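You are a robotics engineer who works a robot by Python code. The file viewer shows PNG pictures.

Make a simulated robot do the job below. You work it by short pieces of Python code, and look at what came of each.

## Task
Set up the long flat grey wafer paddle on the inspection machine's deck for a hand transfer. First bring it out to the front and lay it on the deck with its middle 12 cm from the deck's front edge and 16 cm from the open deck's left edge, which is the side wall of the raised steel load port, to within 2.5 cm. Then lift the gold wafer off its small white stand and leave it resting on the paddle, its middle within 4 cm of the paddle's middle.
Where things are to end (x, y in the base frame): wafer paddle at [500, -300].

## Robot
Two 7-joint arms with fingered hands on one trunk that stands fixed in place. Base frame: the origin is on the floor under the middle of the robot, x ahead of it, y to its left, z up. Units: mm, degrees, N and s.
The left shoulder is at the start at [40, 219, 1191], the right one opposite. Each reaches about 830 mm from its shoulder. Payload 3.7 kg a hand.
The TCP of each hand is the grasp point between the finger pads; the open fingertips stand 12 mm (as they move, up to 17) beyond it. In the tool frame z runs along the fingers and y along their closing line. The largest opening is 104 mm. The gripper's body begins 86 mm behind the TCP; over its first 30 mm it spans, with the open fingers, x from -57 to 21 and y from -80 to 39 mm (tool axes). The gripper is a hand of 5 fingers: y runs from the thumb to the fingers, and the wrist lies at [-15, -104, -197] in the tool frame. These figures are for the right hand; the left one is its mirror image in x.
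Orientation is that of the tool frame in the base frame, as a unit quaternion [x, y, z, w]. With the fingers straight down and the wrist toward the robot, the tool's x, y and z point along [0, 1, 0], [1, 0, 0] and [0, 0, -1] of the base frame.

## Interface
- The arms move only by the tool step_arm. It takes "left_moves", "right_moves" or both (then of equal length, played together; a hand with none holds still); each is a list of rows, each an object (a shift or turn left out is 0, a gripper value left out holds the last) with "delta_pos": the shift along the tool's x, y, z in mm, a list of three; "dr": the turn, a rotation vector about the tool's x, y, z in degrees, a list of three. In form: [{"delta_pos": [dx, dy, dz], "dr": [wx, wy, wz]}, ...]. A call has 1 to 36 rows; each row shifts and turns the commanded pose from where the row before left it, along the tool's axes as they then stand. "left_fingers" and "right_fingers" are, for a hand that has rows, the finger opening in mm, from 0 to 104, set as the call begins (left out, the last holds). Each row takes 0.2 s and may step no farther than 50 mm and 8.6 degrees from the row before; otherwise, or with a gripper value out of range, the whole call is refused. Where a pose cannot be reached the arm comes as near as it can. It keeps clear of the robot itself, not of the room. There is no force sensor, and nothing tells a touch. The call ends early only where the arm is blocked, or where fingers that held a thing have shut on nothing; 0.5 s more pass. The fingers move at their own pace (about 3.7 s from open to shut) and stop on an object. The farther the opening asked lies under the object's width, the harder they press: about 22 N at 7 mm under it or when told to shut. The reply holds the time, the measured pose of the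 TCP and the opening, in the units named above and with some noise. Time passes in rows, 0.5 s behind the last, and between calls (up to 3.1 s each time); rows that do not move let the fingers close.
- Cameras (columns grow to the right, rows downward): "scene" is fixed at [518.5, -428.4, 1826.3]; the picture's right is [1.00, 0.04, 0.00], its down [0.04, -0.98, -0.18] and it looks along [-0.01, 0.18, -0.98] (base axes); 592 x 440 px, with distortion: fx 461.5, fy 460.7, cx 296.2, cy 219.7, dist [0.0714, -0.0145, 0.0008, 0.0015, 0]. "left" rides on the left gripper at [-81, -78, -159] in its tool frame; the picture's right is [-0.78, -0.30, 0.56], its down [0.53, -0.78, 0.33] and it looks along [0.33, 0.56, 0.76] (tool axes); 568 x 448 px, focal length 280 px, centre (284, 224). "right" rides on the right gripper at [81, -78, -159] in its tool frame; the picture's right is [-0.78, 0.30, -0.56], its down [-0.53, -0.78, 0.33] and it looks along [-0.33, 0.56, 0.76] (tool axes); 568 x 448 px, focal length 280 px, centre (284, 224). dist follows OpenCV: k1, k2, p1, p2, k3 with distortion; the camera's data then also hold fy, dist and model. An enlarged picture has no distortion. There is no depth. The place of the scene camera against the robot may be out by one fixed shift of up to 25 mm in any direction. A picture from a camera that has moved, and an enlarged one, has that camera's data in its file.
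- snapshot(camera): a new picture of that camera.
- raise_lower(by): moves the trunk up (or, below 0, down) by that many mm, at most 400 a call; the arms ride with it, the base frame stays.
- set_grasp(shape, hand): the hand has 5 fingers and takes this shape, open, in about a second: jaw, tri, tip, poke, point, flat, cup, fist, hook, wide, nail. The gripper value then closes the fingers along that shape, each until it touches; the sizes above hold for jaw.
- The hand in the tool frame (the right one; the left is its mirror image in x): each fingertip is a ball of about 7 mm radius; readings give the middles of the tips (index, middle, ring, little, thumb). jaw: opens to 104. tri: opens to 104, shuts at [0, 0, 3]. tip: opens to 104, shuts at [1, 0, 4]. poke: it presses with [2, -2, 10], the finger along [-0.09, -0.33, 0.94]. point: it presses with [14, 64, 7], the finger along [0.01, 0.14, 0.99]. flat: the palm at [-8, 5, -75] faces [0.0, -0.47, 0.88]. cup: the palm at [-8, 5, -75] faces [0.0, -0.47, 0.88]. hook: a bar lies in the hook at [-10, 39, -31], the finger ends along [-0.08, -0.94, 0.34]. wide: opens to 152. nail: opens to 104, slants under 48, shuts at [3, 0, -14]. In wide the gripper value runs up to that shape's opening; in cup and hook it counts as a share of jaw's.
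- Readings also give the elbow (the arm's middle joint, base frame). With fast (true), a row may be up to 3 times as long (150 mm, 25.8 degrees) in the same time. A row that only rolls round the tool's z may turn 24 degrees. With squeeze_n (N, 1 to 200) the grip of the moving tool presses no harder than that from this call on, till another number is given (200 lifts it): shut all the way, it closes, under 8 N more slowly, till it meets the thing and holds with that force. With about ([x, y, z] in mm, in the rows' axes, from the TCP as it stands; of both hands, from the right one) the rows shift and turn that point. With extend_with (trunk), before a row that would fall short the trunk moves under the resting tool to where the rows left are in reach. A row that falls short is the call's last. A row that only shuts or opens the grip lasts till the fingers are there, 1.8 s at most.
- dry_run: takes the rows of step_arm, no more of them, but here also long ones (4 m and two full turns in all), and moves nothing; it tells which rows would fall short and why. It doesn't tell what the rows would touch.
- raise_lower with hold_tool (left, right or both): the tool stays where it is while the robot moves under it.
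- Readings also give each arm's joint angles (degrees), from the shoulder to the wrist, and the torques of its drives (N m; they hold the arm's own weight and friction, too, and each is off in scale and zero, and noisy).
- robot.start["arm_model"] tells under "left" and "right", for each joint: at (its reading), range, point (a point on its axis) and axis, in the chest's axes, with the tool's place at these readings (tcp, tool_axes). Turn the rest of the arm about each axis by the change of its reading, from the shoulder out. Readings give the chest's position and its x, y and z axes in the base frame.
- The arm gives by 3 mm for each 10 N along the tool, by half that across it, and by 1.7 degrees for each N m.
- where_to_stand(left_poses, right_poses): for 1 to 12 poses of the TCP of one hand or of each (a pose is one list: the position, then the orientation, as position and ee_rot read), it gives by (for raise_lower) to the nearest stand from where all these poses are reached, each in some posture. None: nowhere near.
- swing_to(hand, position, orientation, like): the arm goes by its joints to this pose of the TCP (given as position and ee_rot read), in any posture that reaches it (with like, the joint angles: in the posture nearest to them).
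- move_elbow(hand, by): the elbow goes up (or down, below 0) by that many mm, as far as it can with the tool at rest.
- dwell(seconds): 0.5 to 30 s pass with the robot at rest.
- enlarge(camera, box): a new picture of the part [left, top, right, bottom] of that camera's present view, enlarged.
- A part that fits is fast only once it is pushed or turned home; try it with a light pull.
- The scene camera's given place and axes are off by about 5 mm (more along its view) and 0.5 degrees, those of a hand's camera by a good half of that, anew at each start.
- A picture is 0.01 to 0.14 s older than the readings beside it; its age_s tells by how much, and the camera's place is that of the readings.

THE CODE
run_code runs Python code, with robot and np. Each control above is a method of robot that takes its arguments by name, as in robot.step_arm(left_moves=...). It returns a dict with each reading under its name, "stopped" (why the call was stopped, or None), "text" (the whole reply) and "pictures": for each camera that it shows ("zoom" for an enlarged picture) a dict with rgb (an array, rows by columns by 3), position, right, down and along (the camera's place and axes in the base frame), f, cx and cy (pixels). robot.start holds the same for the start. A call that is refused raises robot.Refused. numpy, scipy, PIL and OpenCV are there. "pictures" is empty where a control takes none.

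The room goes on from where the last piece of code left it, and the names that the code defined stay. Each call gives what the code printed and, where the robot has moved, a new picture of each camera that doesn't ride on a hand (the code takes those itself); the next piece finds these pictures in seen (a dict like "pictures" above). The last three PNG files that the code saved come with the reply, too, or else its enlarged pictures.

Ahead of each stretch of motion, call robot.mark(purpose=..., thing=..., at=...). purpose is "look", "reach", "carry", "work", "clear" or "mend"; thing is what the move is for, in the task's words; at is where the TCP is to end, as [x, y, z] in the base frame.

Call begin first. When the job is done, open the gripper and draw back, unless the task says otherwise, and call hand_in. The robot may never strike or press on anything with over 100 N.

Request:
begin()

```text
The code runs in /workdir/runs/start0.
t: 0.0
left_position: [354.2, -71.2, 1198.2]
left_ee_rot: [0.707, 0.707, -0.001, 0.0]
left_finger_gap: 103.4
left_shape: jaw
left_fingertips: [[-5.6, 58.2, 3.5], [10.8, 58.8, 3.9], [27.8, 60.2, -0.2], [42.4, 57.0, -18.8], [0.0, -58.9, 2.0]]
left_joint angles: [120.7, 5.7, -76.7, 105.9, 87.4, -103.8, 99.2]
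left_joint torques: [12.28, 2.56, 5.43, -2.18, -0.48, -0.13, -0.14]
left_elbow: [309.1, 232.3, 1354.6]
right_position: [277.3, -405.2, 1162.0]
right_ee_rot: [0.707, 0.707, 0.0, 0.0]
right_finger_gap: 103.8
right_shape: jaw
right_fingertips: [[5.8, 57.8, 2.7], [-10.8, 59.0, 5.2], [-28.4, 57.9, -0.1], [-42.5, 57.5, -18.4], [0.3, -59.5, 1.0]]
right_joint angles: [78.1, 114.2, -40.6, 130.7, 105.6, -80.6, 23.4]
right_joint torques: [0.33, 1.92, 5.01, -2.74, -0.22, 0.67, -0.08]
right_elbow: [-72.8, -512.4, 1228.3]
trunk travel left (down, up): [-428.0, 44.0]
chest position: [1.0, -2.8, 1190.4]
chest axes: [[1.0, -0.0002, -0.0006], [0.0002, 1.0, 0.0022], [0.0006, -0.0022, 1.0]]
at 0 s; pictures: scene
```

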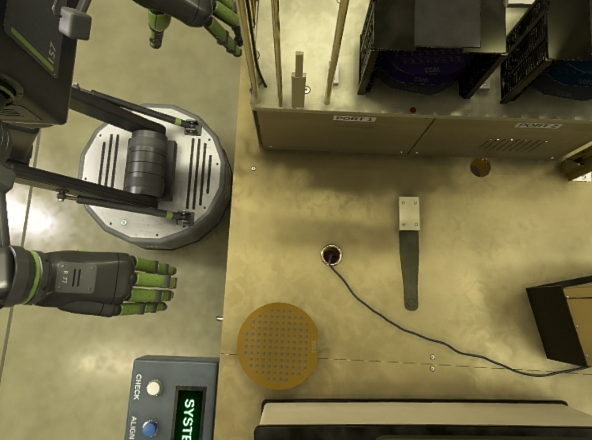

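```python
from PIL import Image
import json
s=robot.start
print({k:v for k,v in s.items() if k not in('pictures','text')})
for k,p in s['pictures'].items(): print(k,{a:b for a,b in p.items() if a!='rgb'})
def sv(p,n,sc=1):
    im=Image.fromarray(p['rgb'])
    if sc!=1: im=im.resize((int(im.width*sc),int(im.height*sc)),Image.LANCZOS)
    im.save(n)
P0=s['pictures']['scene']
sv(P0,'scene0.png',2)
L0=robot.snapshot(camera='left')['pictures']['left']; R0=robot.snapshot(camera='right')['pictures']['right']
sv(L0,'l0.png',2);sv(R0,'r0.png',2)
for p in (L0,R0): print({a:b for a,b in p.items() if a!='rgb'})
```

```text
{'stopped': None, 't': 0.0, 'left_position': [354.2, -71.2, 1198.2], 'left_ee_rot': [0.707, 0.707, -0.001, 0.0], 'left_finger_gap': 103.4, 'left_shape': 'jaw', 'left_fingertips': [[-5.6, 58.2, 3.5], [10.8, 58.8, 3.9], [27.8, 60.2, -0.2], [42.4, 57.0, -18.8], [0.0, -58.9, 2.0]], 'left_joint angles': [120.7, 5.7, -76.7, 105.9, 87.4, -103.8, 99.2], 'left_joint torques': [12.28, 2.56, 5.43, -2.18, -0.48, -0.13, -0.14], 'left_elbow': [309.1, 232.3, 1354.6], 'right_position': [277.3, -405.2, 1162.0], 'right_ee_rot': [0.707, 0.707, 0.0, 0.0], 'right_finger_gap': 103.8, 'right_shape': 'jaw', 'right_fingertips': [[5.8, 57.8, 2.7], [-10.8, 59.0, 5.2], [-28.4, 57.9, -0.1], [-42.5, 57.5, -18.4], [0.3, -59.5, 1.0]], 'right_joint angles': [78.1, 114.2, -40.6, 130.7, 105.6, -80.6, 23.4], 'right_joint torques': [0.33, 1.92, 5.01, -2.74, -0.22, 0.67, -0.08], 'right_elbow': [-72.8, -512.4, 1228.3], 'trunk travel left (down, up)': [-428.0, 44.0], 'chest position': [1.0, -2.8, 1190.4], 'chest axes': [[1.0, -0.0002, -0.0006], [0.0002, 1.0, 0.0022], [0.0006, -0.0022, 1.0]], 'arm_model': {'left': {'at': [120.71, 5.73, -76.71, 105.85, 87.36, -103.79, 99.16], 'range': [[-66.0, 170.0], [-23.0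, 147.0], [-147.0, 147.0], [2.0, 144.0], [-164.0, 164.0], [-115.0, 115.0], [-172.0, 172.0]], 'point': [[39.3, 153.2, 0.3], [39.3, 221.8, 0.1], [120.7, 231.4, 48.5], [309.9, 234.4, 166.4], [301.2, 141.3, 187.0], [248.2, -49.6, 207.1], [281.3, -49.7, 163.2]], 'axis': [[0.0, -1.0, 0.0022], [-0.5112, 0.0019, 0.8594], [-0.8551, -0.101, -0.5085], [0.5173, -0.2305, -0.8242], [0.2663, 0.9586, -0.101], [-0.7887, 0.1564, -0.5946], [-0.6017, 0.0025, 0.7987]], 'slides': [False, False, False, False, False, False, False], 'tcp': [352.6, -65.2, 9.9], 'tool_axes': [[-0.0006, 1.0, -0.0037], [1.0, 0.0006, -0.0002], [-0.0002, -0.0037, -1.0]]}, 'right': {'at': [78.07, 114.2, -40.64, 130.71, 105.63, -80.64, 23.41], 'range': [[-66.0, 170.0], [-23.0, 147.0], [-147.0, 147.0], [2.0, 144.0], [-164.0, 164.0], [-115.0, 115.0], [-172.0, 172.0]], 'point': [[39.3, -148.0, 0.9], [39.3, -216.5, 1.1], [1.2, -303.3, 9.3], [-73.2, -511.1, 40.9], [7.3, -491.5, 89.1], [170.7, -413.2, 171.6], [203.9, -413.4, 127.7]], 'axis': [[0.0, -1.0, 0.0022], [-0.2061, -0.0021, -0.9785], [-0.4012, -0.9119, 0.0865], [-0.543, 0.3128, 0.7793], [0.8209, 0.3934, 0.414], [0.3168, -0.9168, 0.2431], [0.6023, -0.0035, -0.7982]], 'slides': [False, False, False, False, False, False, False], 'tcp': [275.3, -399.0, -25.7], 'tool_axes': [[0.0004, 1.0, -0.0041], [1.0, -0.0004, 0.0006], [0.0006, -0.0041, -1.0]]}}}
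scene {'position': array([ 518.5, -428.4, 1826.3]), 'right': array([0.9991, 0.0431, 0.    ]), 'down': array([ 0.0425, -0.9833, -0.1769]), 'along': array([-0.0076,  0.1767, -0.9842]), 'f': 461.5, 'cx': 296.2, 'cy': 219.7, 'fy': 460.7, 'dist': array([ 0.0714, -0.0145,  0.0008,  0.0015,  0.    ]), 'model': 'radial', 'age_s': 0.098}
right {'position': array([ 198.1, -322.3, 1323.3]), 'right': array([ 0.2952, -0.7767,  0.5564]), 'down': array([-0.7779, -0.5335, -0.3319]), 'along': array([ 0.5547, -0.3349, -0.7617]), 'f': 279.9, 'cx': 284.0, 'cy': 224.0, 'age_s': 0.105}
left {'position': array([ 274.9, -150.6, 1357.9]), 'right': array([-0.2974, -0.7756, -0.5567]), 'down': array([-0.7771,  0.5354, -0.3308]), 'along': array([ 0.5546,  0.3344, -0.762 ]), 'f': 279.9, 'cx': 284.0, 'cy': 224.0, 'age_s': 0.096}
{'position': array([ 274.9, -150.6, 1357.9]), 'right': array([-0.2974, -0.7756, -0.5567]), 'down': array([-0.7771,  0.5354, -0.3308]), 'along': array([ 0.5546,  0.3344, -0.762 ]), 'f': 279.9, 'cx': 284.0, 'cy': 224.0, 'age_s': 0.096}
{'position': array([ 198.1, -322.3, 1323.3]), 'right': array([ 0.2952, -0.7767,  0.5564]), 'down': array([-0.7779, -0.5335, -0.3319]), 'along': array([ 0.5547, -0.3349, -0.7617]), 'f': 279.9, 'cx': 284.0, 'cy': 224.0, 'age_s': 0.105}
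at 0 s; pictures: scene0.png, l0.png, r0.png
```

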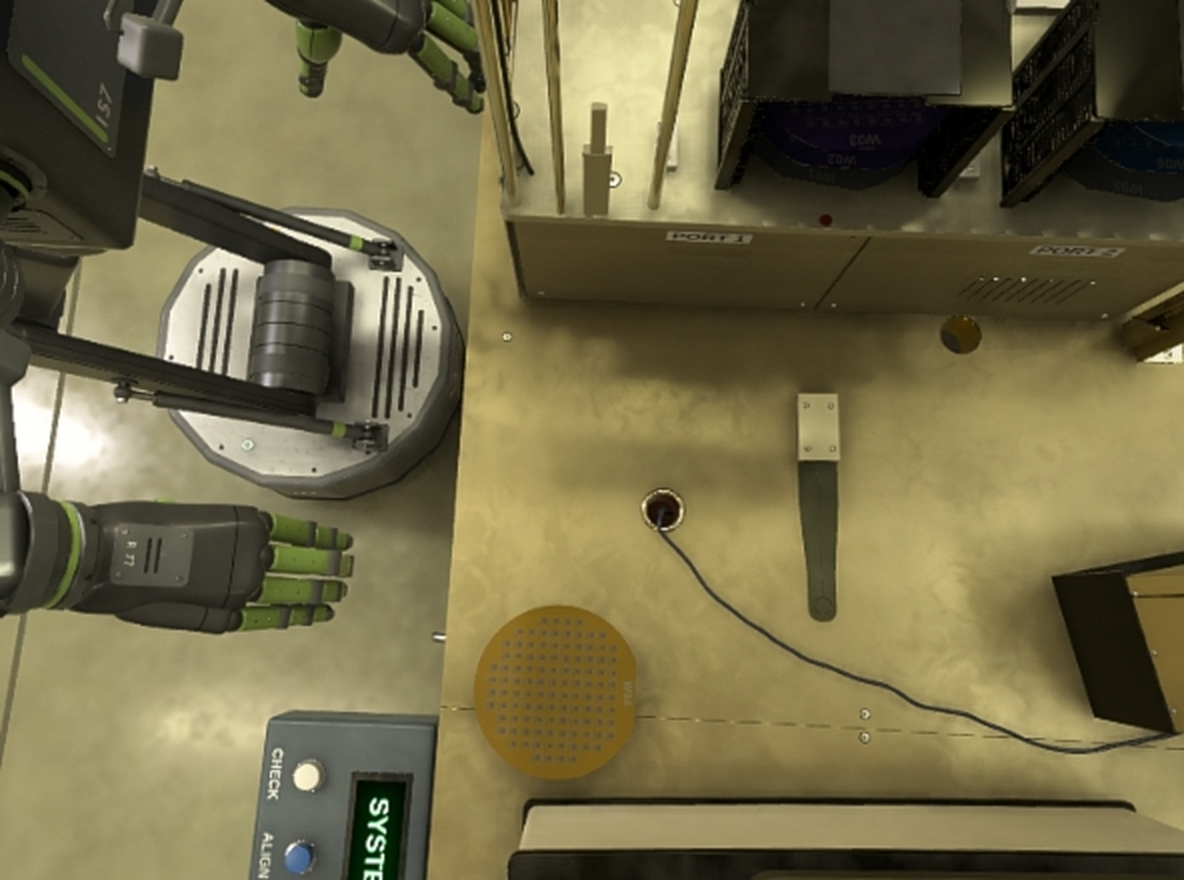

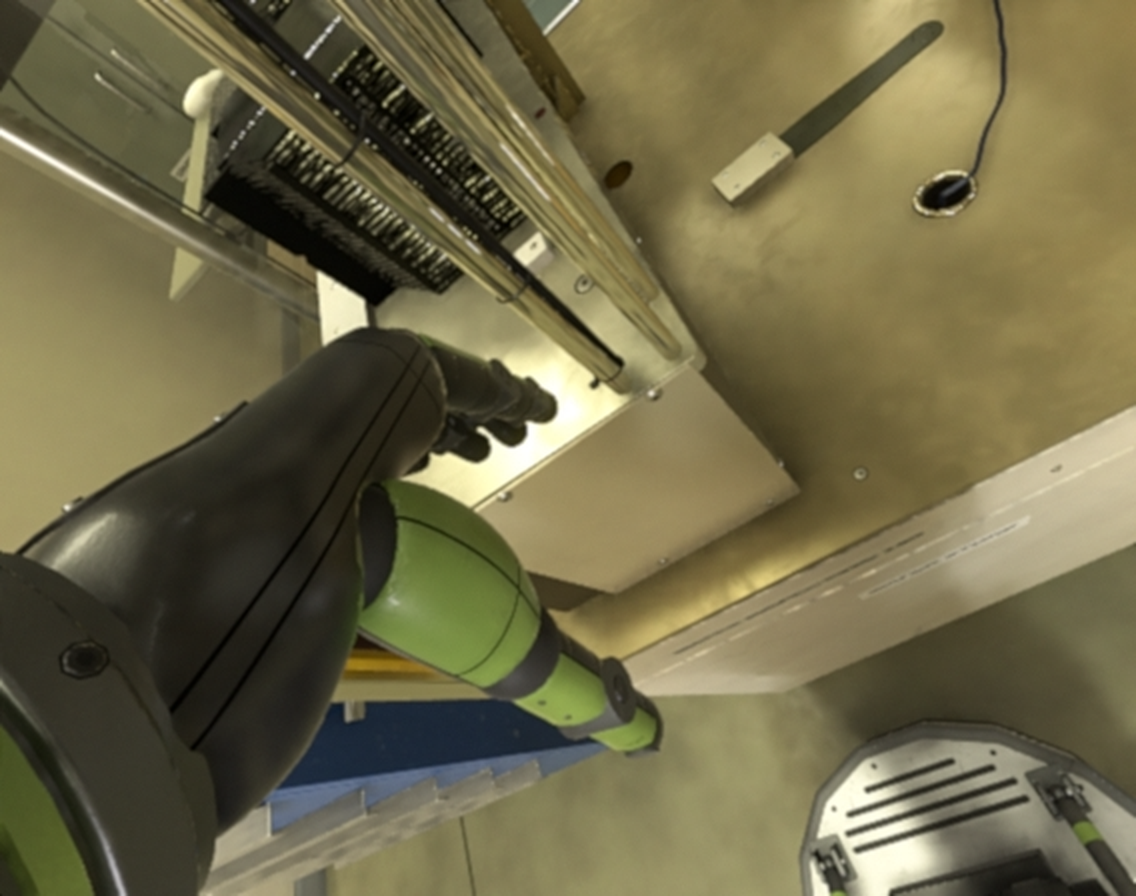

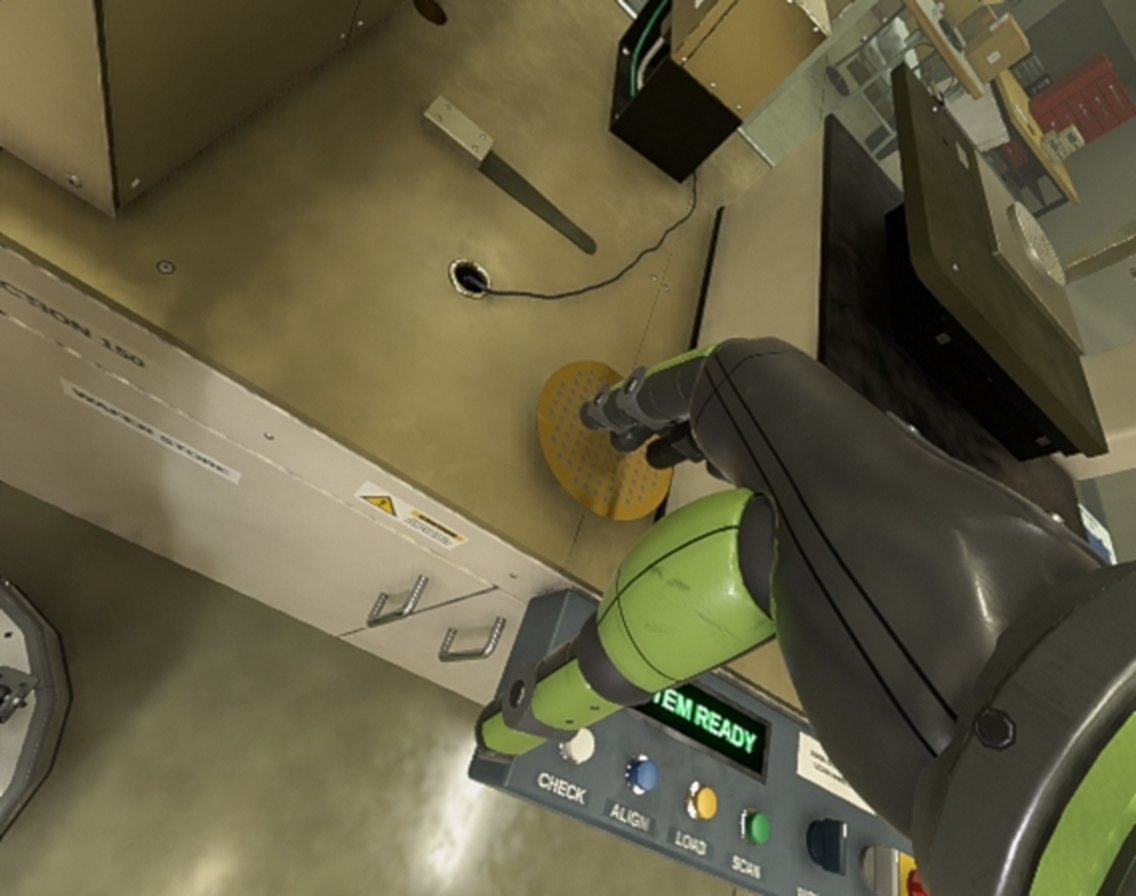

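```python
def zoom(cam,box,n=None):
    p=robot.enlarge(camera=cam,box=box)['pictures']['zoom']
    if n: sv(p,n)
    print(n,p['rgb'].shape,{a:b for a,b in p.items() if a!='rgb'})
    return p
Zs=zoom('scene',[340,185,480,325],'zs.png')
Zl=zoom('left',[340,0,490,120],'zl.png')
Zr=zoom('right',[195,35,315,155],'zr.png')
```

```text
zs.png (444, 592, 3) {'position': array([ 518.5, -428.4, 1826.3]), 'right': array([0.9991, 0.0431, 0.    ]), 'down': array([ 0.0425, -0.9833, -0.1769]), 'along': array([-0.0076,  0.1767, -0.9842]), 'f': 1466.8, 'cx': -61.6, 'cy': 110.3, 'age_s': 0.098}
zl.png (448, 568, 3) {'position': array([ 274.9, -150.6, 1357.9]), 'right': array([-0.2974, -0.7756, -0.5567]), 'down': array([-0.7771,  0.5354, -0.3308]), 'along': array([ 0.5546,  0.3344, -0.762 ]), 'f': 1044.9, 'cx': -205.1, 'cy': 836.3, 'age_s': 0.096}
zr.png (448, 568, 3) {'position': array([ 198.1, -322.3, 1323.3]), 'right': array([ 0.2952, -0.7767,  0.5564]), 'down': array([-0.7779, -0.5335, -0.3319]), 'along': array([ 0.5547, -0.3349, -0.7617]), 'f': 1044.9, 'cx': 392.3, 'cy': 705.6, 'age_s': 0.105}
at 0 s; pictures: zs.png, zl.png, zr.png
```

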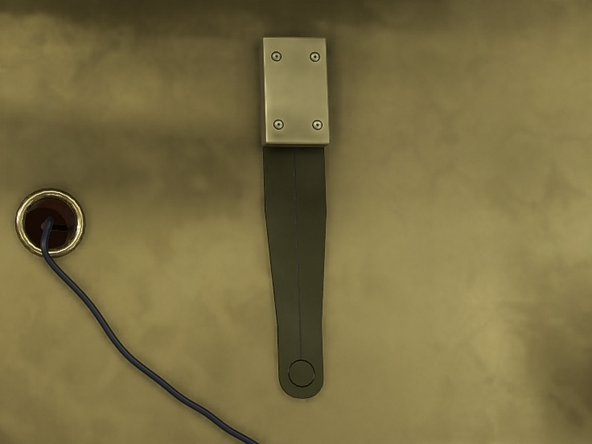

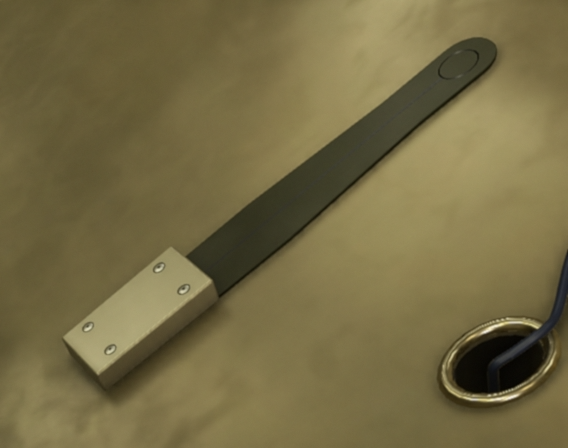

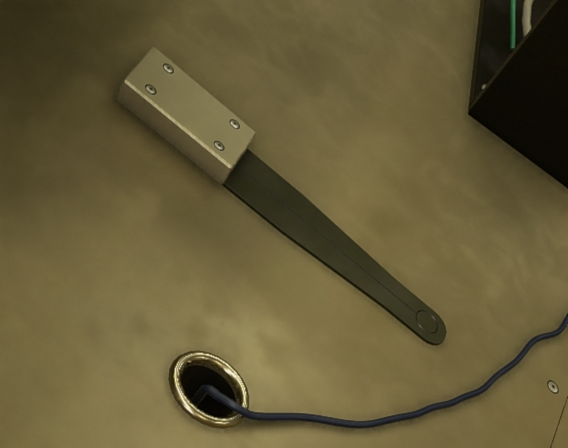

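```python
import cv2
from scipy.spatial.transform import Rotation as Rot
def ray(p,uv):
    if 'dist' in p:
        K=np.array([[p['f'],0,p['cx']],[0,p['fy'],p['cy']],[0,0,1]])
        x,y=cv2.undistortPoints(np.array([[uv]],float),K,np.array(p['dist']))[0,0]
    else:
        x=(uv[0]-p['cx'])/p['f'];y=(uv[1]-p['cy'])/p['f']
    d=p['along']+x*p['right']+y*p['down']
    return np.array(p['position'],float),d/np.linalg.norm(d)
def tri(*obs):
    A=np.zeros((3,3));b=np.zeros(3);rs=[]
    for p,uv in obs:
        o,d=ray(p,uv);M=np.eye(3)-np.outer(d,d);A+=M;b+=M@o;rs.append((o,M))
    X=np.linalg.solve(A,b)
    return X.round(1),[round(float(np.linalg.norm(M@(X-o))),1) for o,M in rs]
def onz(p,uv,z):
    o,d=ray(p,uv);return (o+d*(z-o[2])/d[2]).round(1)
def proj(p,X):
    v=np.array(X,float)-p['position'];x=v@p['right']/(v@p['along']);y=v@p['down']/(v@p['along'])
    if 'dist' in p:
        k1,k2,p1,p2,k3=p['dist'];r2=x*x+y*y;k=1+k1*r2+k2*r2*r2
        x,y=x*k+2*p1*x*y+p2*(r2+2*x*x),y*k+p1*(r2+2*y*y)+2*p2*x*y
        return np.array([p['cx']+p['f']*x,p['cy']+p['fy']*y]).T
    return np.array([p['cx']+p['f']*x,p['cy']+p['f']*y]).T
pts={'s1':((276.3,56.5),(110,350),(151,89.5)),'s2':((315,57),(87.5,327),(168.5,68.5)),'s3':((278.5,124.7),(184,289.5),(219,145.5)),'s4':((317.5,125),(159,267.5),(235,124)),'ring':((301.5,373),(459,64),(427,321.5)),'grom':((50,222),(498,361),(209,388))}
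for k,(a,b,c) in pts.items():
    print(k,tri((Zl,b),(Zr,c)),tri((Zs,a),(Zl,b),(Zr,c)),tri((Zs,a),(Zr,c)))
Ws=zoom('scene',[215,290,345,400],'ws.png')
Wr=zoom('right',[245,165,355,275],'wr.png')
Er=zoom('right',[0,60,200,220],'er.png')
```

```text
s1 (array([ 729.4, -232.6,  932.1]), [0.7, 0.7]) (array([ 718.4, -230.7,  941.6]), [3.7, 0.4, 4.1]) (array([ 718.2, -231. ,  942. ]), [3.9, 3.9])
s2 (array([ 754. , -231.8,  932.1]), [0.6, 0.6]) (array([ 742.2, -230. ,  941.8]), [3.7, 0.4, 4.1]) (array([ 742. , -230.2,  942. ]), [3.9, 3.9])
s3 (array([ 729.1, -276. ,  933.5]), [0.6, 0.6]) (array([ 719.5, -273.4,  941.9]), [3.7, 0.2, 3.8]) (array([ 719.4, -273.5,  942.2]), [3.8, 3.8])
s4 (array([ 754.4, -275.5,  933. ]), [0.6, 0.6]) (array([ 743.3, -272.7,  942.1]), [3.8, 0.2, 4.0]) (array([ 743.2, -272.8,  942.4]), [3.9, 3.9])
ring (array([ 745.1, -428. ,  922.9]), [0.7, 0.7]) (array([ 735.4, -422.2,  931.4]), [3.9, 0.3, 4.0]) (array([ 735.3, -422.3,  931.9]), [3.9, 3.9])
grom (array([ 588.1, -341.3,  922.5]), [0.6, 0.6]) (array([ 582.2, -337.6,  930.2]), [3.7, 0.2, 3.7]) (array([ 582.2, -337.6,  930.3]), [3.7, 3.7])
ws.png (444, 592, 3) {'position': array([ 518.5, -428.4, 1826.3]), 'right': array([0.9991, 0.0431, 0.    ]), 'down': array([ 0.0425, -0.9833, -0.1769]), 'along': array([-0.0076,  0.1767, -0.9842]), 'f': 1888.5, 'cx': 362.0, 'cy': -287.1, 'age_s': 0.098}
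wr.png (448, 568, 3) {'position': array([ 198.1, -322.3, 1323.3]), 'right': array([ 0.2952, -0.7767,  0.5564]), 'down': array([-0.7779, -0.5335, -0.3319]), 'along': array([ 0.5547, -0.3349, -0.7617]), 'f': 1139.9, 'cx': 218.8, 'cy': 240.3, 'age_s': 0.105}
er.png (448, 568, 3) {'position': array([ 198.1, -322.3, 1323.3]), 'right': array([ 0.2952, -0.7767,  0.5564]), 'down': array([-0.7779, -0.5335, -0.3319]), 'along': array([ 0.5547, -0.3349, -0.7617]), 'f': 783.7, 'cx': 795.2, 'cy': 459.2, 'age_s': 0.105}
at 0 s; pictures: ws.png, wr.png, er.png
```

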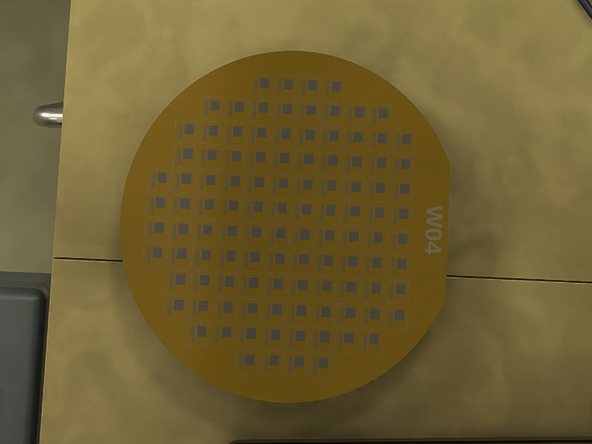

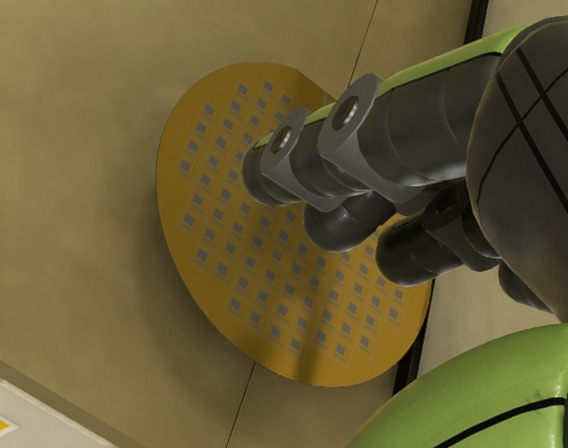

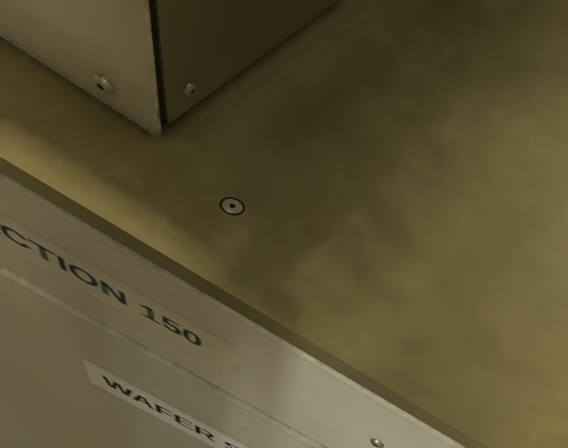

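```python
A1=zoom('scene',[215,100,325,200],'a1.png')
A2=zoom('left',[370,190,470,280],'a2.png')
A3=zoom('scene',[100,240,200,330],'a3.png')
```

```text
a1.png (444, 592, 3) {'position': array([ 518.5, -428.4, 1826.3]), 'right': array([0.9991, 0.0431, 0.    ]), 'down': array([ 0.0425, -0.9833, -0.1769]), 'along': array([-0.0076,  0.1767, -0.9842]), 'f': 2056.1, 'cx': 412.5, 'cy': 531.9, 'age_s': 0.098}
a2.png (448, 568, 3) {'position': array([ 274.9, -150.6, 1357.9]), 'right': array([-0.2974, -0.7756, -0.5567]), 'down': array([-0.7771,  0.5354, -0.3308]), 'along': array([ 0.5546,  0.3344, -0.762 ]), 'f': 1393.2, 'cx': -393.0, 'cy': 169.2, 'age_s': 0.096}
a3.png (444, 592, 3) {'position': array([ 518.5, -428.4, 1826.3]), 'right': array([0.9991, 0.0431, 0.    ]), 'down': array([ 0.0425, -0.9833, -0.1769]), 'along': array([-0.0076,  0.1767, -0.9842]), 'f': 2286.2, 'cx': 1013.7, 'cy': -99.4, 'age_s': 0.098}
at 0 s; pictures: a1.png, a2.png, a3.png
```

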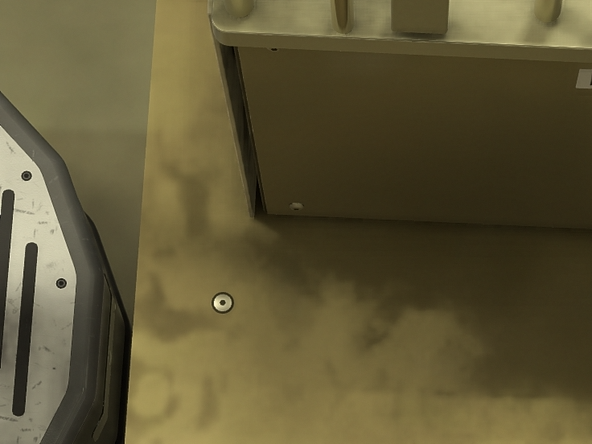

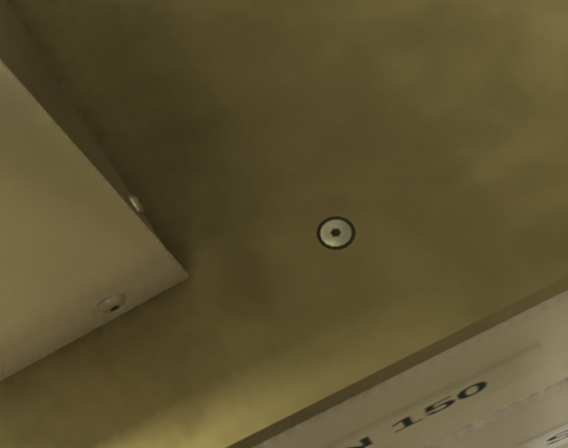

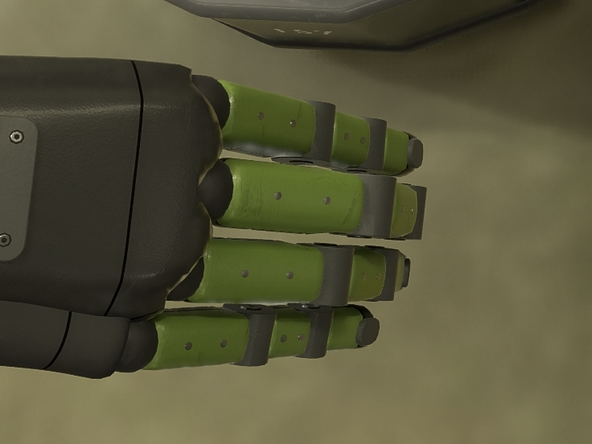

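```python
A4=zoom('scene',[385,325,485,400],'a4.png')
A5=zoom('right',[285,100,379,175],'a5.png')
A6=zoom('scene',[135,0,255,80],'a6.png')
```

```text
a4.png (444, 592, 3) {'position': array([ 518.5, -428.4, 1826.3]), 'right': array([0.9991, 0.0431, 0.    ]), 'down': array([ 0.0425, -0.9833, -0.1769]), 'along': array([-0.0076,  0.1767, -0.9842]), 'f': 2757.5, 'cx': -519.9, 'cy': -620.1, 'age_s': 0.098}
a5.png (448, 568, 3) {'position': array([ 198.1, -322.3, 1323.3]), 'right': array([ 0.2952, -0.7767,  0.5564]), 'down': array([-0.7779, -0.5335, -0.3319]), 'along': array([ 0.5547, -0.3349, -0.7617]), 'f': 1671.9, 'cx': -2.7, 'cy': 740.7, 'age_s': 0.105}
a6.png (444, 592, 3) {'position': array([ 518.5, -428.4, 1826.3]), 'right': array([0.9991, 0.0431, 0.    ]), 'down': array([ 0.0425, -0.9833, -0.1769]), 'along': array([-0.0076,  0.1767, -0.9842]), 'f': 2304.9, 'cx': 795.4, 'cy': 1088.4, 'age_s': 0.098}
at 0 s; pictures: a4.png, a5.png, a6.png
```

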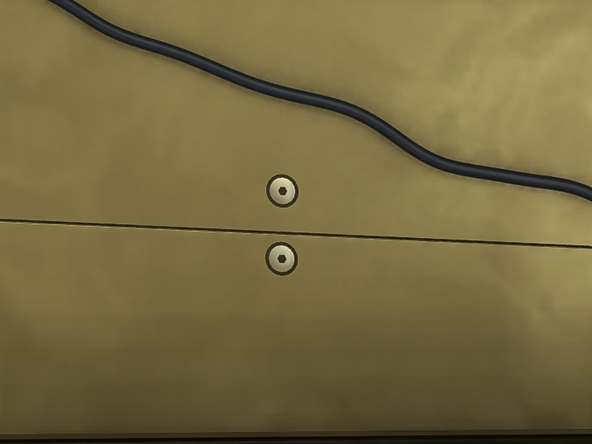

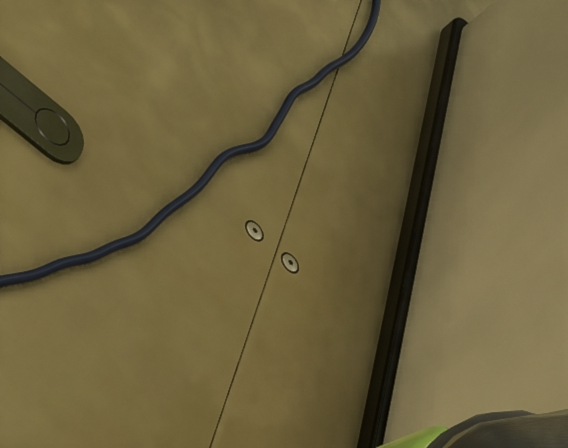

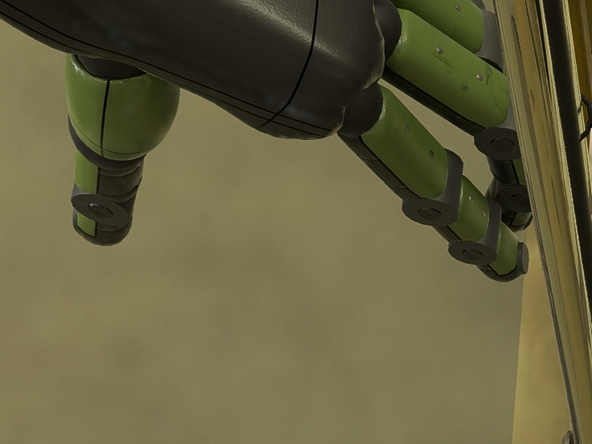

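```python
from scipy.optimize import least_squares
for p in (P0,Zs,Ws,A1,A3,A4,A6): p['cam']='scene'
for p in (L0,Zl,A2): p['cam']='left'
for p in (R0,Zr,Wr,Er,A5): p['cam']='right'
CI={'scene':0,'left':1,'right':2}
cal=np.zeros((3,6))
def cor(p,c=None):
    c=(cal if c is None else c)[CI[p['cam']]]
    M=np.array([p['right'],p['down'],p['along']]).T
    M2=M@Rot.from_rotvec(np.radians(c[3:])).as_matrix()
    q=dict(p);q['position']=p['position']+M@c[:3];q['right'],q['down'],q['along']=M2.T
    return q
obs={k:[(Zs,a),(Zl,b),(Zr,c)] for k,(a,b,c) in pts.items() if k!='grom'}
obs['ring'].append((A5,(52,126)))
obs['d1']=[(A1,(222.5,302.5)),(A2,(336,232.5)),(Er,(232,206))]
obs['d2']=[(A4,(282.5,190.7)),(A5,(254.3,230.5))]
obs['d3']=[(A4,(281.7,258.7)),(A5,(290,263))]
obs['corner']=[(A1,(251,216)),(A2,(188,277)),(Er,(161,135))]
known=[(A6,(501,260),(412.6,-77,1195)),(A6,(102,222),(295,-71.2,1196.2)),(A3,(397,152),(335.5,-399.4,1159.3)),(A3,(356,327),(334.5,-447.7,1180.4))]
deckpts=['d1','d2','d3']
def BA():
    global cal,X
    names=list(obs)
    x0=np.r_[cal.ravel(),np.concatenate([tri(*[(cor(p),uv) for p,uv in obs[k]])[0] for k in names])]
    def res(x):
        c=x[:18].reshape(3,6);XX=dict(zip(names,x[18:].reshape(-1,3)));r=[]
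        for k in names:
            for p,uv in obs[k]: r+=list((proj(cor(p,c),XX[k])-uv)/max(0.8,p['f']*0.0006))
        for p,uv,Xk in known: r+=list((proj(cor(p,c),Xk)-uv)/5)
        zs=np.array([XX[k][2] for k in deckpts]);r+=list((zs-zs.mean())/0.3)
        r+=list(c[0]/[13,13,15,.4,.4,.4])+list(c[1]/[2,2,3,.25,.25,.25])+list(c[2]/[2,2,3,.25,.25,.25])
        return np.array(r)
    so=least_squares(res,x0);cal=so.x[:18].reshape(3,6);X=dict(zip(names,so.x[18:].reshape(-1,3)))
    sd=np.sqrt(np.diag(np.linalg.inv(so.jac.T@so.jac)))
    print('cost',so.cost,len(so.fun));print(cal.round(2))
    for i,k in enumerate(names):print(k,X[k].round(1),sd[18+3*i:21+3*i].round(1))
BA()
zd=np.mean([X[k][2] for k in deckpts]);print(zd)
print('edge',[onz(cor(p),uv,zd) for p,uv in[(A1,(156,2)),(A1,(125,442)),(Ws,(70,2)),(Ws,(52,270))]])
print('wall',[onz(cor(p),uv,zd) for p,uv in[(A1,(268,214)),(A1,(590,229))]])
def rim(p):
    hsv=cv2.cvtColor(cv2.GaussianBlur(p['rgb'],(3,3),0),cv2.COLOR_RGB2HSV)
    return hsv
print(rim(Ws)[220,110:130,1],rim(Wr)[180,150:165,1])
```

```text
cost 7.818317178552187 81
[[-6.93  7.9  -0.97  0.03  0.39 -0.04]
 [ 1.81 -0.56  0.45  0.    0.17 -0.03]
 [ 0.05  0.47 -1.8  -0.07 -0.08 -0.07]]
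s1 [ 718.8 -233.6  939.2] [2.8 1.6 3.9]
s2 [ 742.8 -232.8  939.3] [2.9 1.6 4. ]
s3 [ 720.1 -276.4  939.4] [2.8 1.5 3.9]
s4 [ 744.1 -275.7  939.5] [2.9 1.5 3.9]
ring [ 736.7 -426.1  928.3] [3.  1.7 4. ]
d1 [ 420.8 -172.3  925.8] [1.4 1.6 4. ]
d2 [ 775.2 -523.   925.8] [3.3 2.1 4. ]
d3 [ 774.7 -543.8  925.8] [3.3 2.2 4. ]
corner [ 431.1 -131.4  926.4] [1.4 1.8 4. ]
925.7900587797293
edge [array([381. , -28.9, 925.8]), array([ 380.7, -239.1,  925.8]), array([ 379.7, -418.6,  925.8]), array([ 380. , -540.4,  925.8])]
wall [array([ 438.8, -129.7,  925.8]), array([ 586.2, -130.2,  925.8])]
[122 121 122 121 122 123 123 123 129 146 170 187 192 195 193 193 193 195
 195 195] [114 116 117 115 122 146 170 185 198 202 202 202 202 202 203]
at 0 s; pictures: none, as the robot has not moved
```

```python
def rimpts(p,th=158):
    m=(rim(p)[...,1]>th)&(rim(p)[...,2]>45)
    m=cv2.morphologyEx(m.astype(np.uint8),cv2.MORPH_OPEN,np.ones((3,3)))
    cs,_=cv2.findContours(m,cv2.RETR_EXTERNAL,cv2.CHAIN_APPROX_NONE)
    c=max(cs,key=cv2.contourArea)[:,0,:].astype(float)
    return c
cs_=rimpts(Ws);cr_=rimpts(Wr)
def draw(p,c,n):
    im=p['rgb'].copy()
    for u,v in c:
        if 0<=v<im.shape[0] and 0<=u<im.shape[1]: im[int(v),int(u)]=(255,0,0)
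    Image.fromarray(im).resize((im.shape[1]*2,im.shape[0]*2)).save(n)
cs1=cs_[cs_[:,0]<440];cr1=cr_[((cr_[:,0]<235)|((cr_[:,1]<75)&(cr_[:,0]<285))|((cr_[:,1]>355)))]
draw(Ws,cs1,'d1.png');draw(Wr,cr1,'d2.png')
def onzs(p,c,z):
    q=cor(p);d=q['along']+np.outer((c[:,0]-q['cx'])/q['f'],q['right'])+np.outer((c[:,1]-q['cy'])/q['f'],q['down'])
    return q['position']+d*((z-q['position'][2])/d[:,2])[:,None]
def fitw(views,x0=(480,-500,970,75)):
    def res(x): return np.concatenate([np.linalg.norm(onzs(p,c,x[2])[:,:2]-x[:2],axis=1)-x[3] for p,c in views])
    so=least_squares(res,x0,loss='soft_l1',f_scale=0.3);print(so.x.round(2),np.median(abs(so.fun)));return so.x
w=fitw([(Ws,cs1),(Wr,cr1)])
fl=onzs(Ws,cs_[(cs_[:,0]>440)&(cs_[:,1]>175)&(cs_[:,1]<295)],w[2]);print(np.polyfit(fl[:,1]-w[1],fl[:,0]-w[0],1))
print('block',onzs(Zs,np.array([(263,38),(326,38.5),(329,144),(266,144)]),939).round(1))
print('blade',onzs(Zs,np.array([(301,398),(263,150),(325,150),(265,213),(327,213),(278,372),(324,372)]),928.3).round(1))
print('grom',onzs(Zs,np.array([(15,222),(85,222),(50,188),(50,257)]),928).round(1))
for uv,uv2 in [((263,404),(330,258)),((566,403),(360,104))]: print(tri((cor(P0),uv),(cor(R0),uv2)))
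```

```text
[ 489.55 -511.41  970.24   74.76] 0.13159227443846788
[7.37298892e-05 6.88277511e+01]
block [[ 710.6 -222.3  939. ]
 [ 749.7 -220.9  939. ]
 [ 751.3 -287.2  939. ]
 [ 712.6 -288.9  939. ]]
blade [[ 736.6 -440.9  928.3]
 [ 713.2 -291.   928.3]
 [ 751.7 -289.3  928.3]
 [ 714.6 -330.1  928.3]
 [ 752.7 -328.5  928.3]
 [ 722.7 -426.1  928.3]
 [ 750.5 -424.9  928.3]]
grom [[ 561.1 -342.3  928. ]
 [ 604.1 -340.4  928. ]
 [ 582.  -320.4  928. ]
 [ 583.2 -362.8  928. ]]
(array([ 468.8, -612.1,  939.8]), [5.5, 5.5])
(array([1008.2, -587.6,  930.1]), [0.3, 0.3])
at 0 s; pictures: d1.png, d2.png
```

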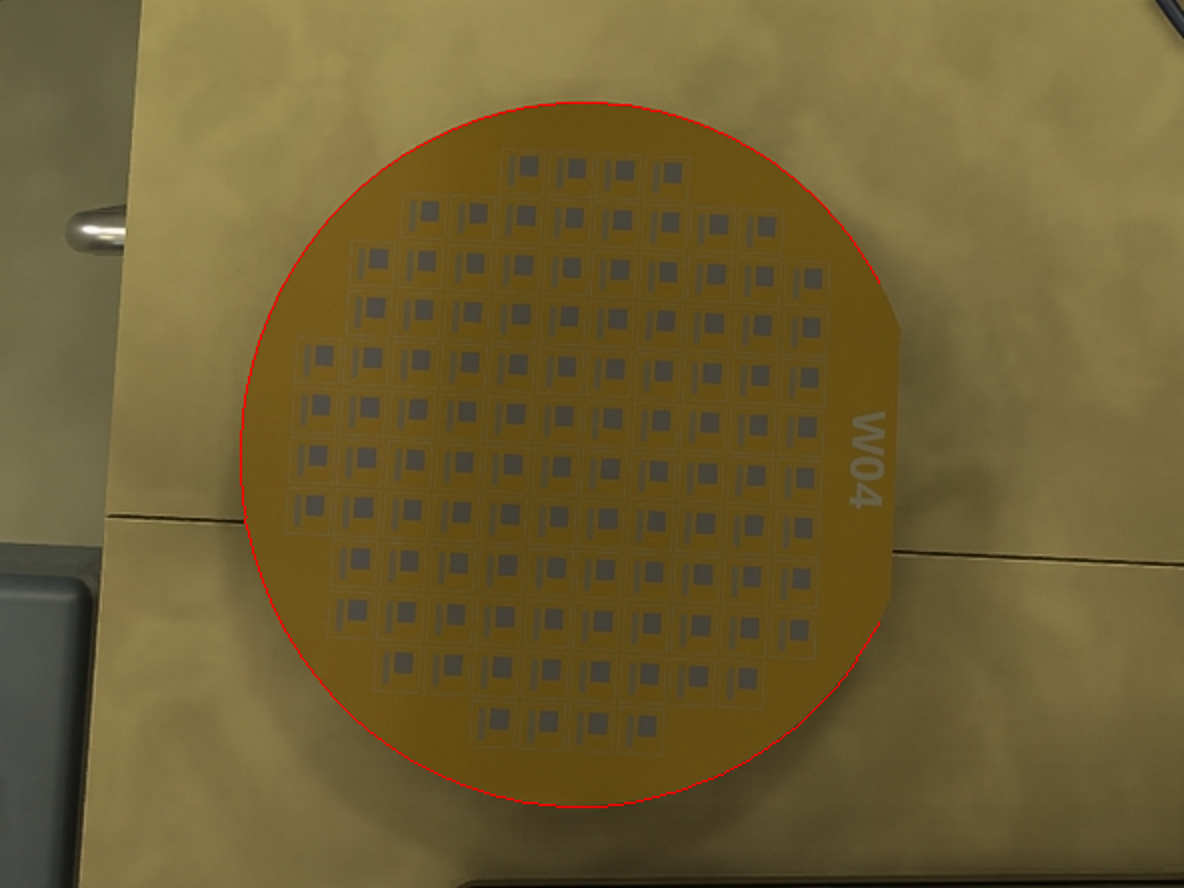

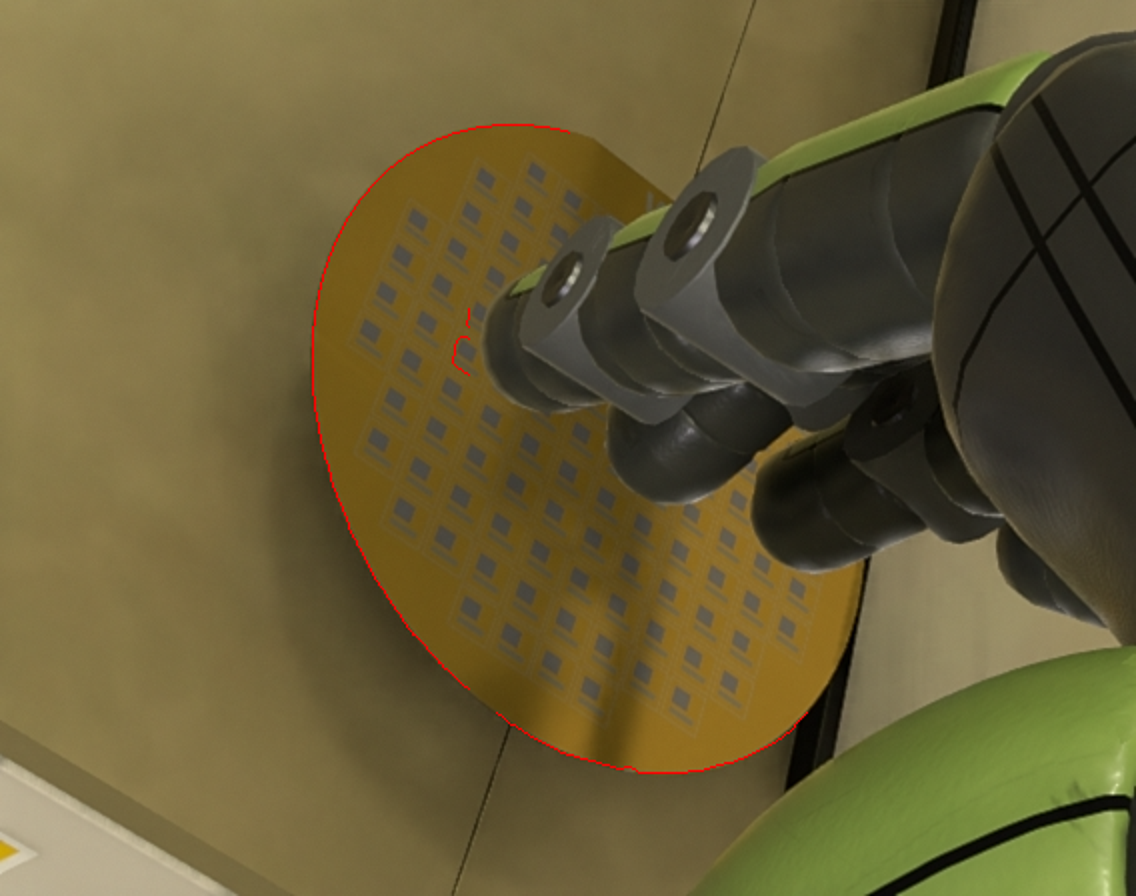

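```python
B1=zoom('scene',[220,20,380,140],'b1.png')
B2=zoom('left',[260,110,390,215],'b2.png')
B3=zoom('scene',[30,0,150,90],'b3.png')
for p,c in((B1,'scene'),(B2,'left'),(B3,'scene')):p['cam']=c
print(proj(cor(B3),L0['position']))
```

```text
b1.png (444, 592, 3) {'position': array([ 518.5, -428.4, 1826.3]), 'right': array([0.9991, 0.0431, 0.    ]), 'down': array([ 0.0425, -0.9833, -0.1769]), 'along': array([-0.0076,  0.1767, -0.9842]), 'f': 1714.5, 'cx': 282.1, 'cy': 736.9, 'age_s': 0.098}
b2.png (448, 568, 3) {'position': array([ 274.9, -150.6, 1357.9]), 'right': array([-0.2974, -0.7756, -0.5567]), 'down': array([-0.7771,  0.5354, -0.3308]), 'along': array([ 0.5546,  0.3344, -0.762 ]), 'f': 1194.2, 'cx': 109.1, 'cy': 486.4, 'age_s': 0.096}
b3.png (444, 592, 3) {'position': array([ 518.5, -428.4, 1826.3]), 'right': array([0.9991, 0.0431, 0.    ]), 'down': array([ 0.0425, -0.9833, -0.1769]), 'along': array([-0.0076,  0.1767, -0.9842]), 'f': 2304.5, 'cx': 1304.4, 'cy': 1078.4, 'age_s': 0.098}
[278.01491178 138.98297306]
at 0 s; pictures: b1.png, b2.png, b3.png
```

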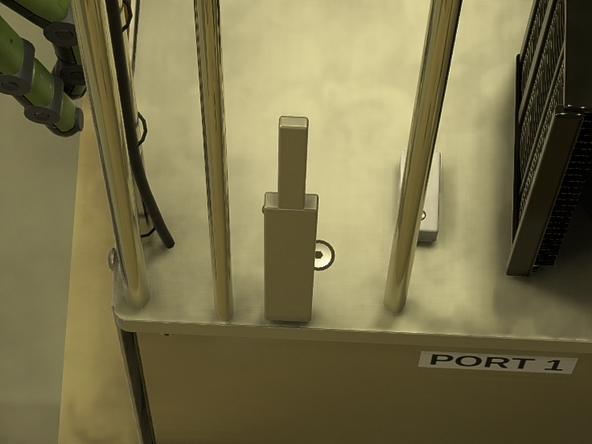

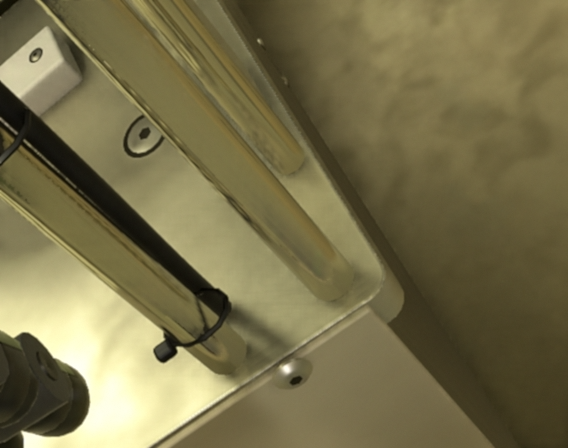

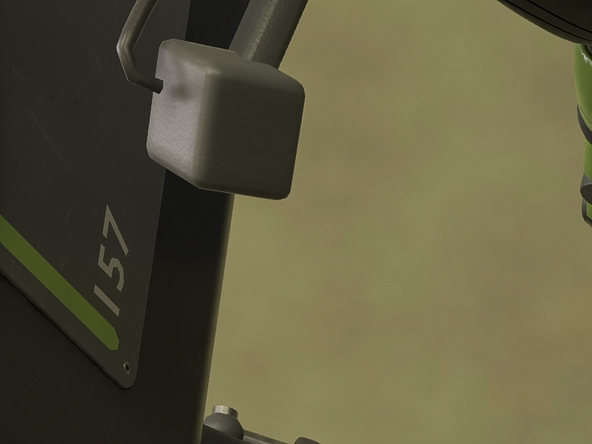

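```python
B4=zoom('right',[210,118,270,165],'b4.png')
B5=zoom('right',[202,43,262,90],'b5.png')
B6=zoom('scene',[380,40,592,200],'b6.png')
for p,c in((B4,'right'),(B5,'right'),(B6,'scene')):p['cam']=c
```

```text
b4.png (448, 568, 3) {'position': array([ 198.1, -322.3, 1323.3]), 'right': array([ 0.2952, -0.7767,  0.5564]), 'down': array([-0.7779, -0.5335, -0.3319]), 'along': array([ 0.5547, -0.3349, -0.7617]), 'f': 2649.7, 'cx': 700.5, 'cy': 1005.0, 'age_s': 0.105}
b5.png (448, 568, 3) {'position': array([ 198.1, -322.3, 1323.3]), 'right': array([ 0.2952, -0.7767,  0.5564]), 'down': array([-0.7779, -0.5335, -0.3319]), 'along': array([ 0.5547, -0.3349, -0.7617]), 'f': 2649.7, 'cx': 776.3, 'cy': 1715.0, 'age_s': 0.105}
b6.png (444, 592, 3) {'position': array([ 518.5, -428.4, 1826.3]), 'right': array([0.9991, 0.0431, 0.    ]), 'down': array([ 0.0425, -0.9833, -0.1769]), 'along': array([-0.0076,  0.1767, -0.9842]), 'f': 1292.3, 'cx': -221.8, 'cy': 498.1, 'age_s': 0.098}
at 0 s; pictures: b4.png, b5.png, b6.png
```

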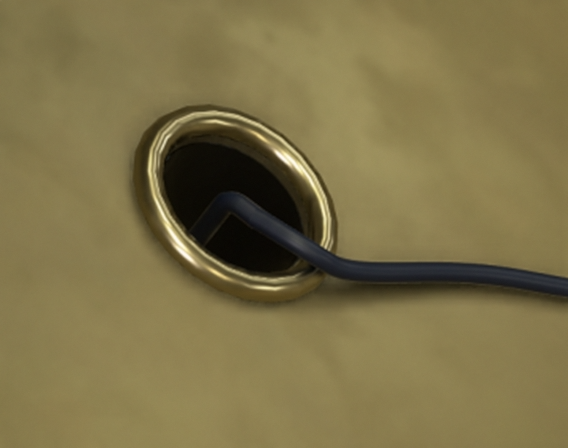

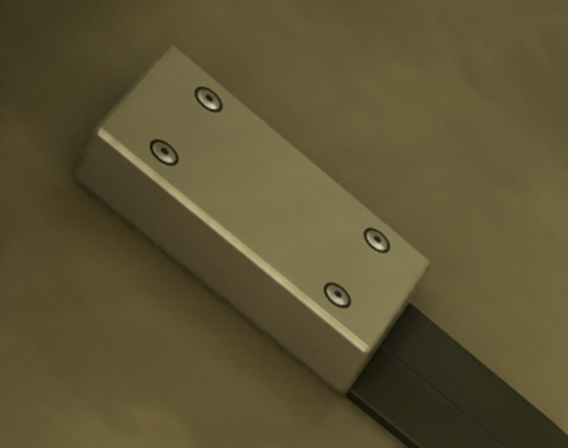

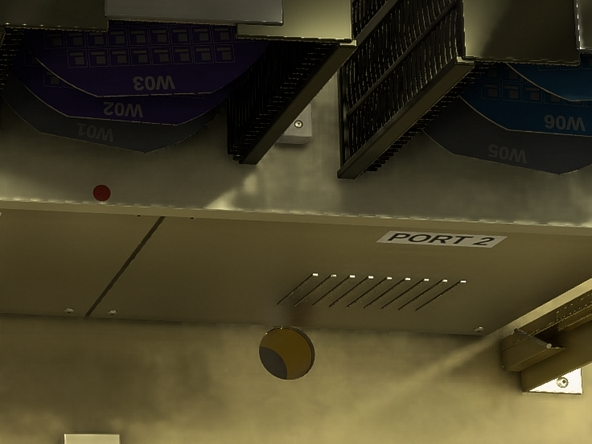

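```python
t1=tri((cor(B1),(319,255)),(cor(B2),(144,134)));print(t1)
zp=t1[0][2]
print('plate',onzs(B1,np.array([(113,305),(125,320),(590,339),(135,300),(225,315),(395,308),(290,320),(520,275)]),zp).round(1))
print('plate',onzs(B2,np.array([(382,280),(225,2),(150,446)]),zp).round(1))
c=onz(cor(B5),(365,352),939);print(c,[ (z,proj(cor(B5),[c[0],c[1],z]).round()) for z in (926,925,924,923)])
RD=Rot.from_matrix(np.array([[0,1,0],[1,0,0],[0,0,-1]]).T)
def ori(yaw=0,roll=0,pitch=0):
    # roll>0: wrist leans to the hand's right (-y at yaw 0); pitch>0: fingers point forward
    return Rot.from_euler('z',yaw,degrees=True)*Rot.from_euler('x',roll,degrees=True)*Rot.from_euler('y',-pitch,degrees=True)*RD
cmd=[np.array(s['right_position'],float),Rot.from_quat(s['right_ee_rot'])]
def rows_from(poses,st=None):
    p,R=st or cmd;rows=[]
    for q,S in poses:
        rows.append({'delta_pos':[float(v) for v in R.inv().apply(np.array(q)-p)],'dr':[float(v) for v in (R.inv()*S).as_rotvec(degrees=True)]});p,R=np.array(q,float),S
    return rows
for roll in (0,8):
    W=[((600,-330,1060),ori(1.7,roll)),((720,-272,985),ori(1.7,roll)),((731.5,-266,937),ori(1.7,roll)),((700,-266,975),ori(0,roll)),((503,-240,937),ori(-8,roll))]
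    print(robot.dry_run(right_moves=rows_from(W))['text'])
    for q,S in W: print(np.round(q+S.apply([85,-85,-168])))
```

```text
(array([ 518.1, -104.4, 1142.8]), [0.2, 0.2])
plate [[ 431.8 -130.8 1142.8]
 [ 437.3 -137.3 1142.8]
 [ 634.2 -136.9 1142.8]
 [ 441.  -128.1 1142.8]
 [ 479.4 -133.2 1142.8]
 [ 551.3 -126.7 1142.8]
 [ 507.  -134.1 1142.8]
 [ 604.  -109.3 1142.8]]
plate [[ 434.2 -136.2 1142.8]
 [ 538.2 -139.7 1142.8]
 [ 433.1  -72.4 1142.8]]
[ 711.9 -287.5  939. ] [(926, array([339., 395.])), (925, array([337., 399.])), (924, array([335., 402.])), (923, array([333., 405.]))]
every row is in reach
right fingertips at the last pose, as now bent (base frame): [[560.0, -240.0, 935.0], [559.0, -257.0, 934.0], [556.0, -274.0, 938.0], [552.0, -288.0, 957.0], [443.0, -230.0, 936.0]]
[ 513. -248. 1228.]
[ 633. -190. 1153.]
[ 644. -184. 1105.]
[ 615. -181. 1143.]
[ 431. -144. 1105.]
every row is in reach
right fingertips at the last pose, as now bent (base frame): [[560.0, -240.0, 936.0], [559.0, -256.0, 933.0], [556.0, -274.0, 935.0], [552.0, -291.0, 951.0], [443.0, -229.0, 936.0]]
[ 513. -272. 1238.]
[ 633. -214. 1163.]
[ 645. -208. 1115.]
[ 615. -205. 1153.]
[ 427. -168. 1115.]
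at 0 s; pictures: scene
```

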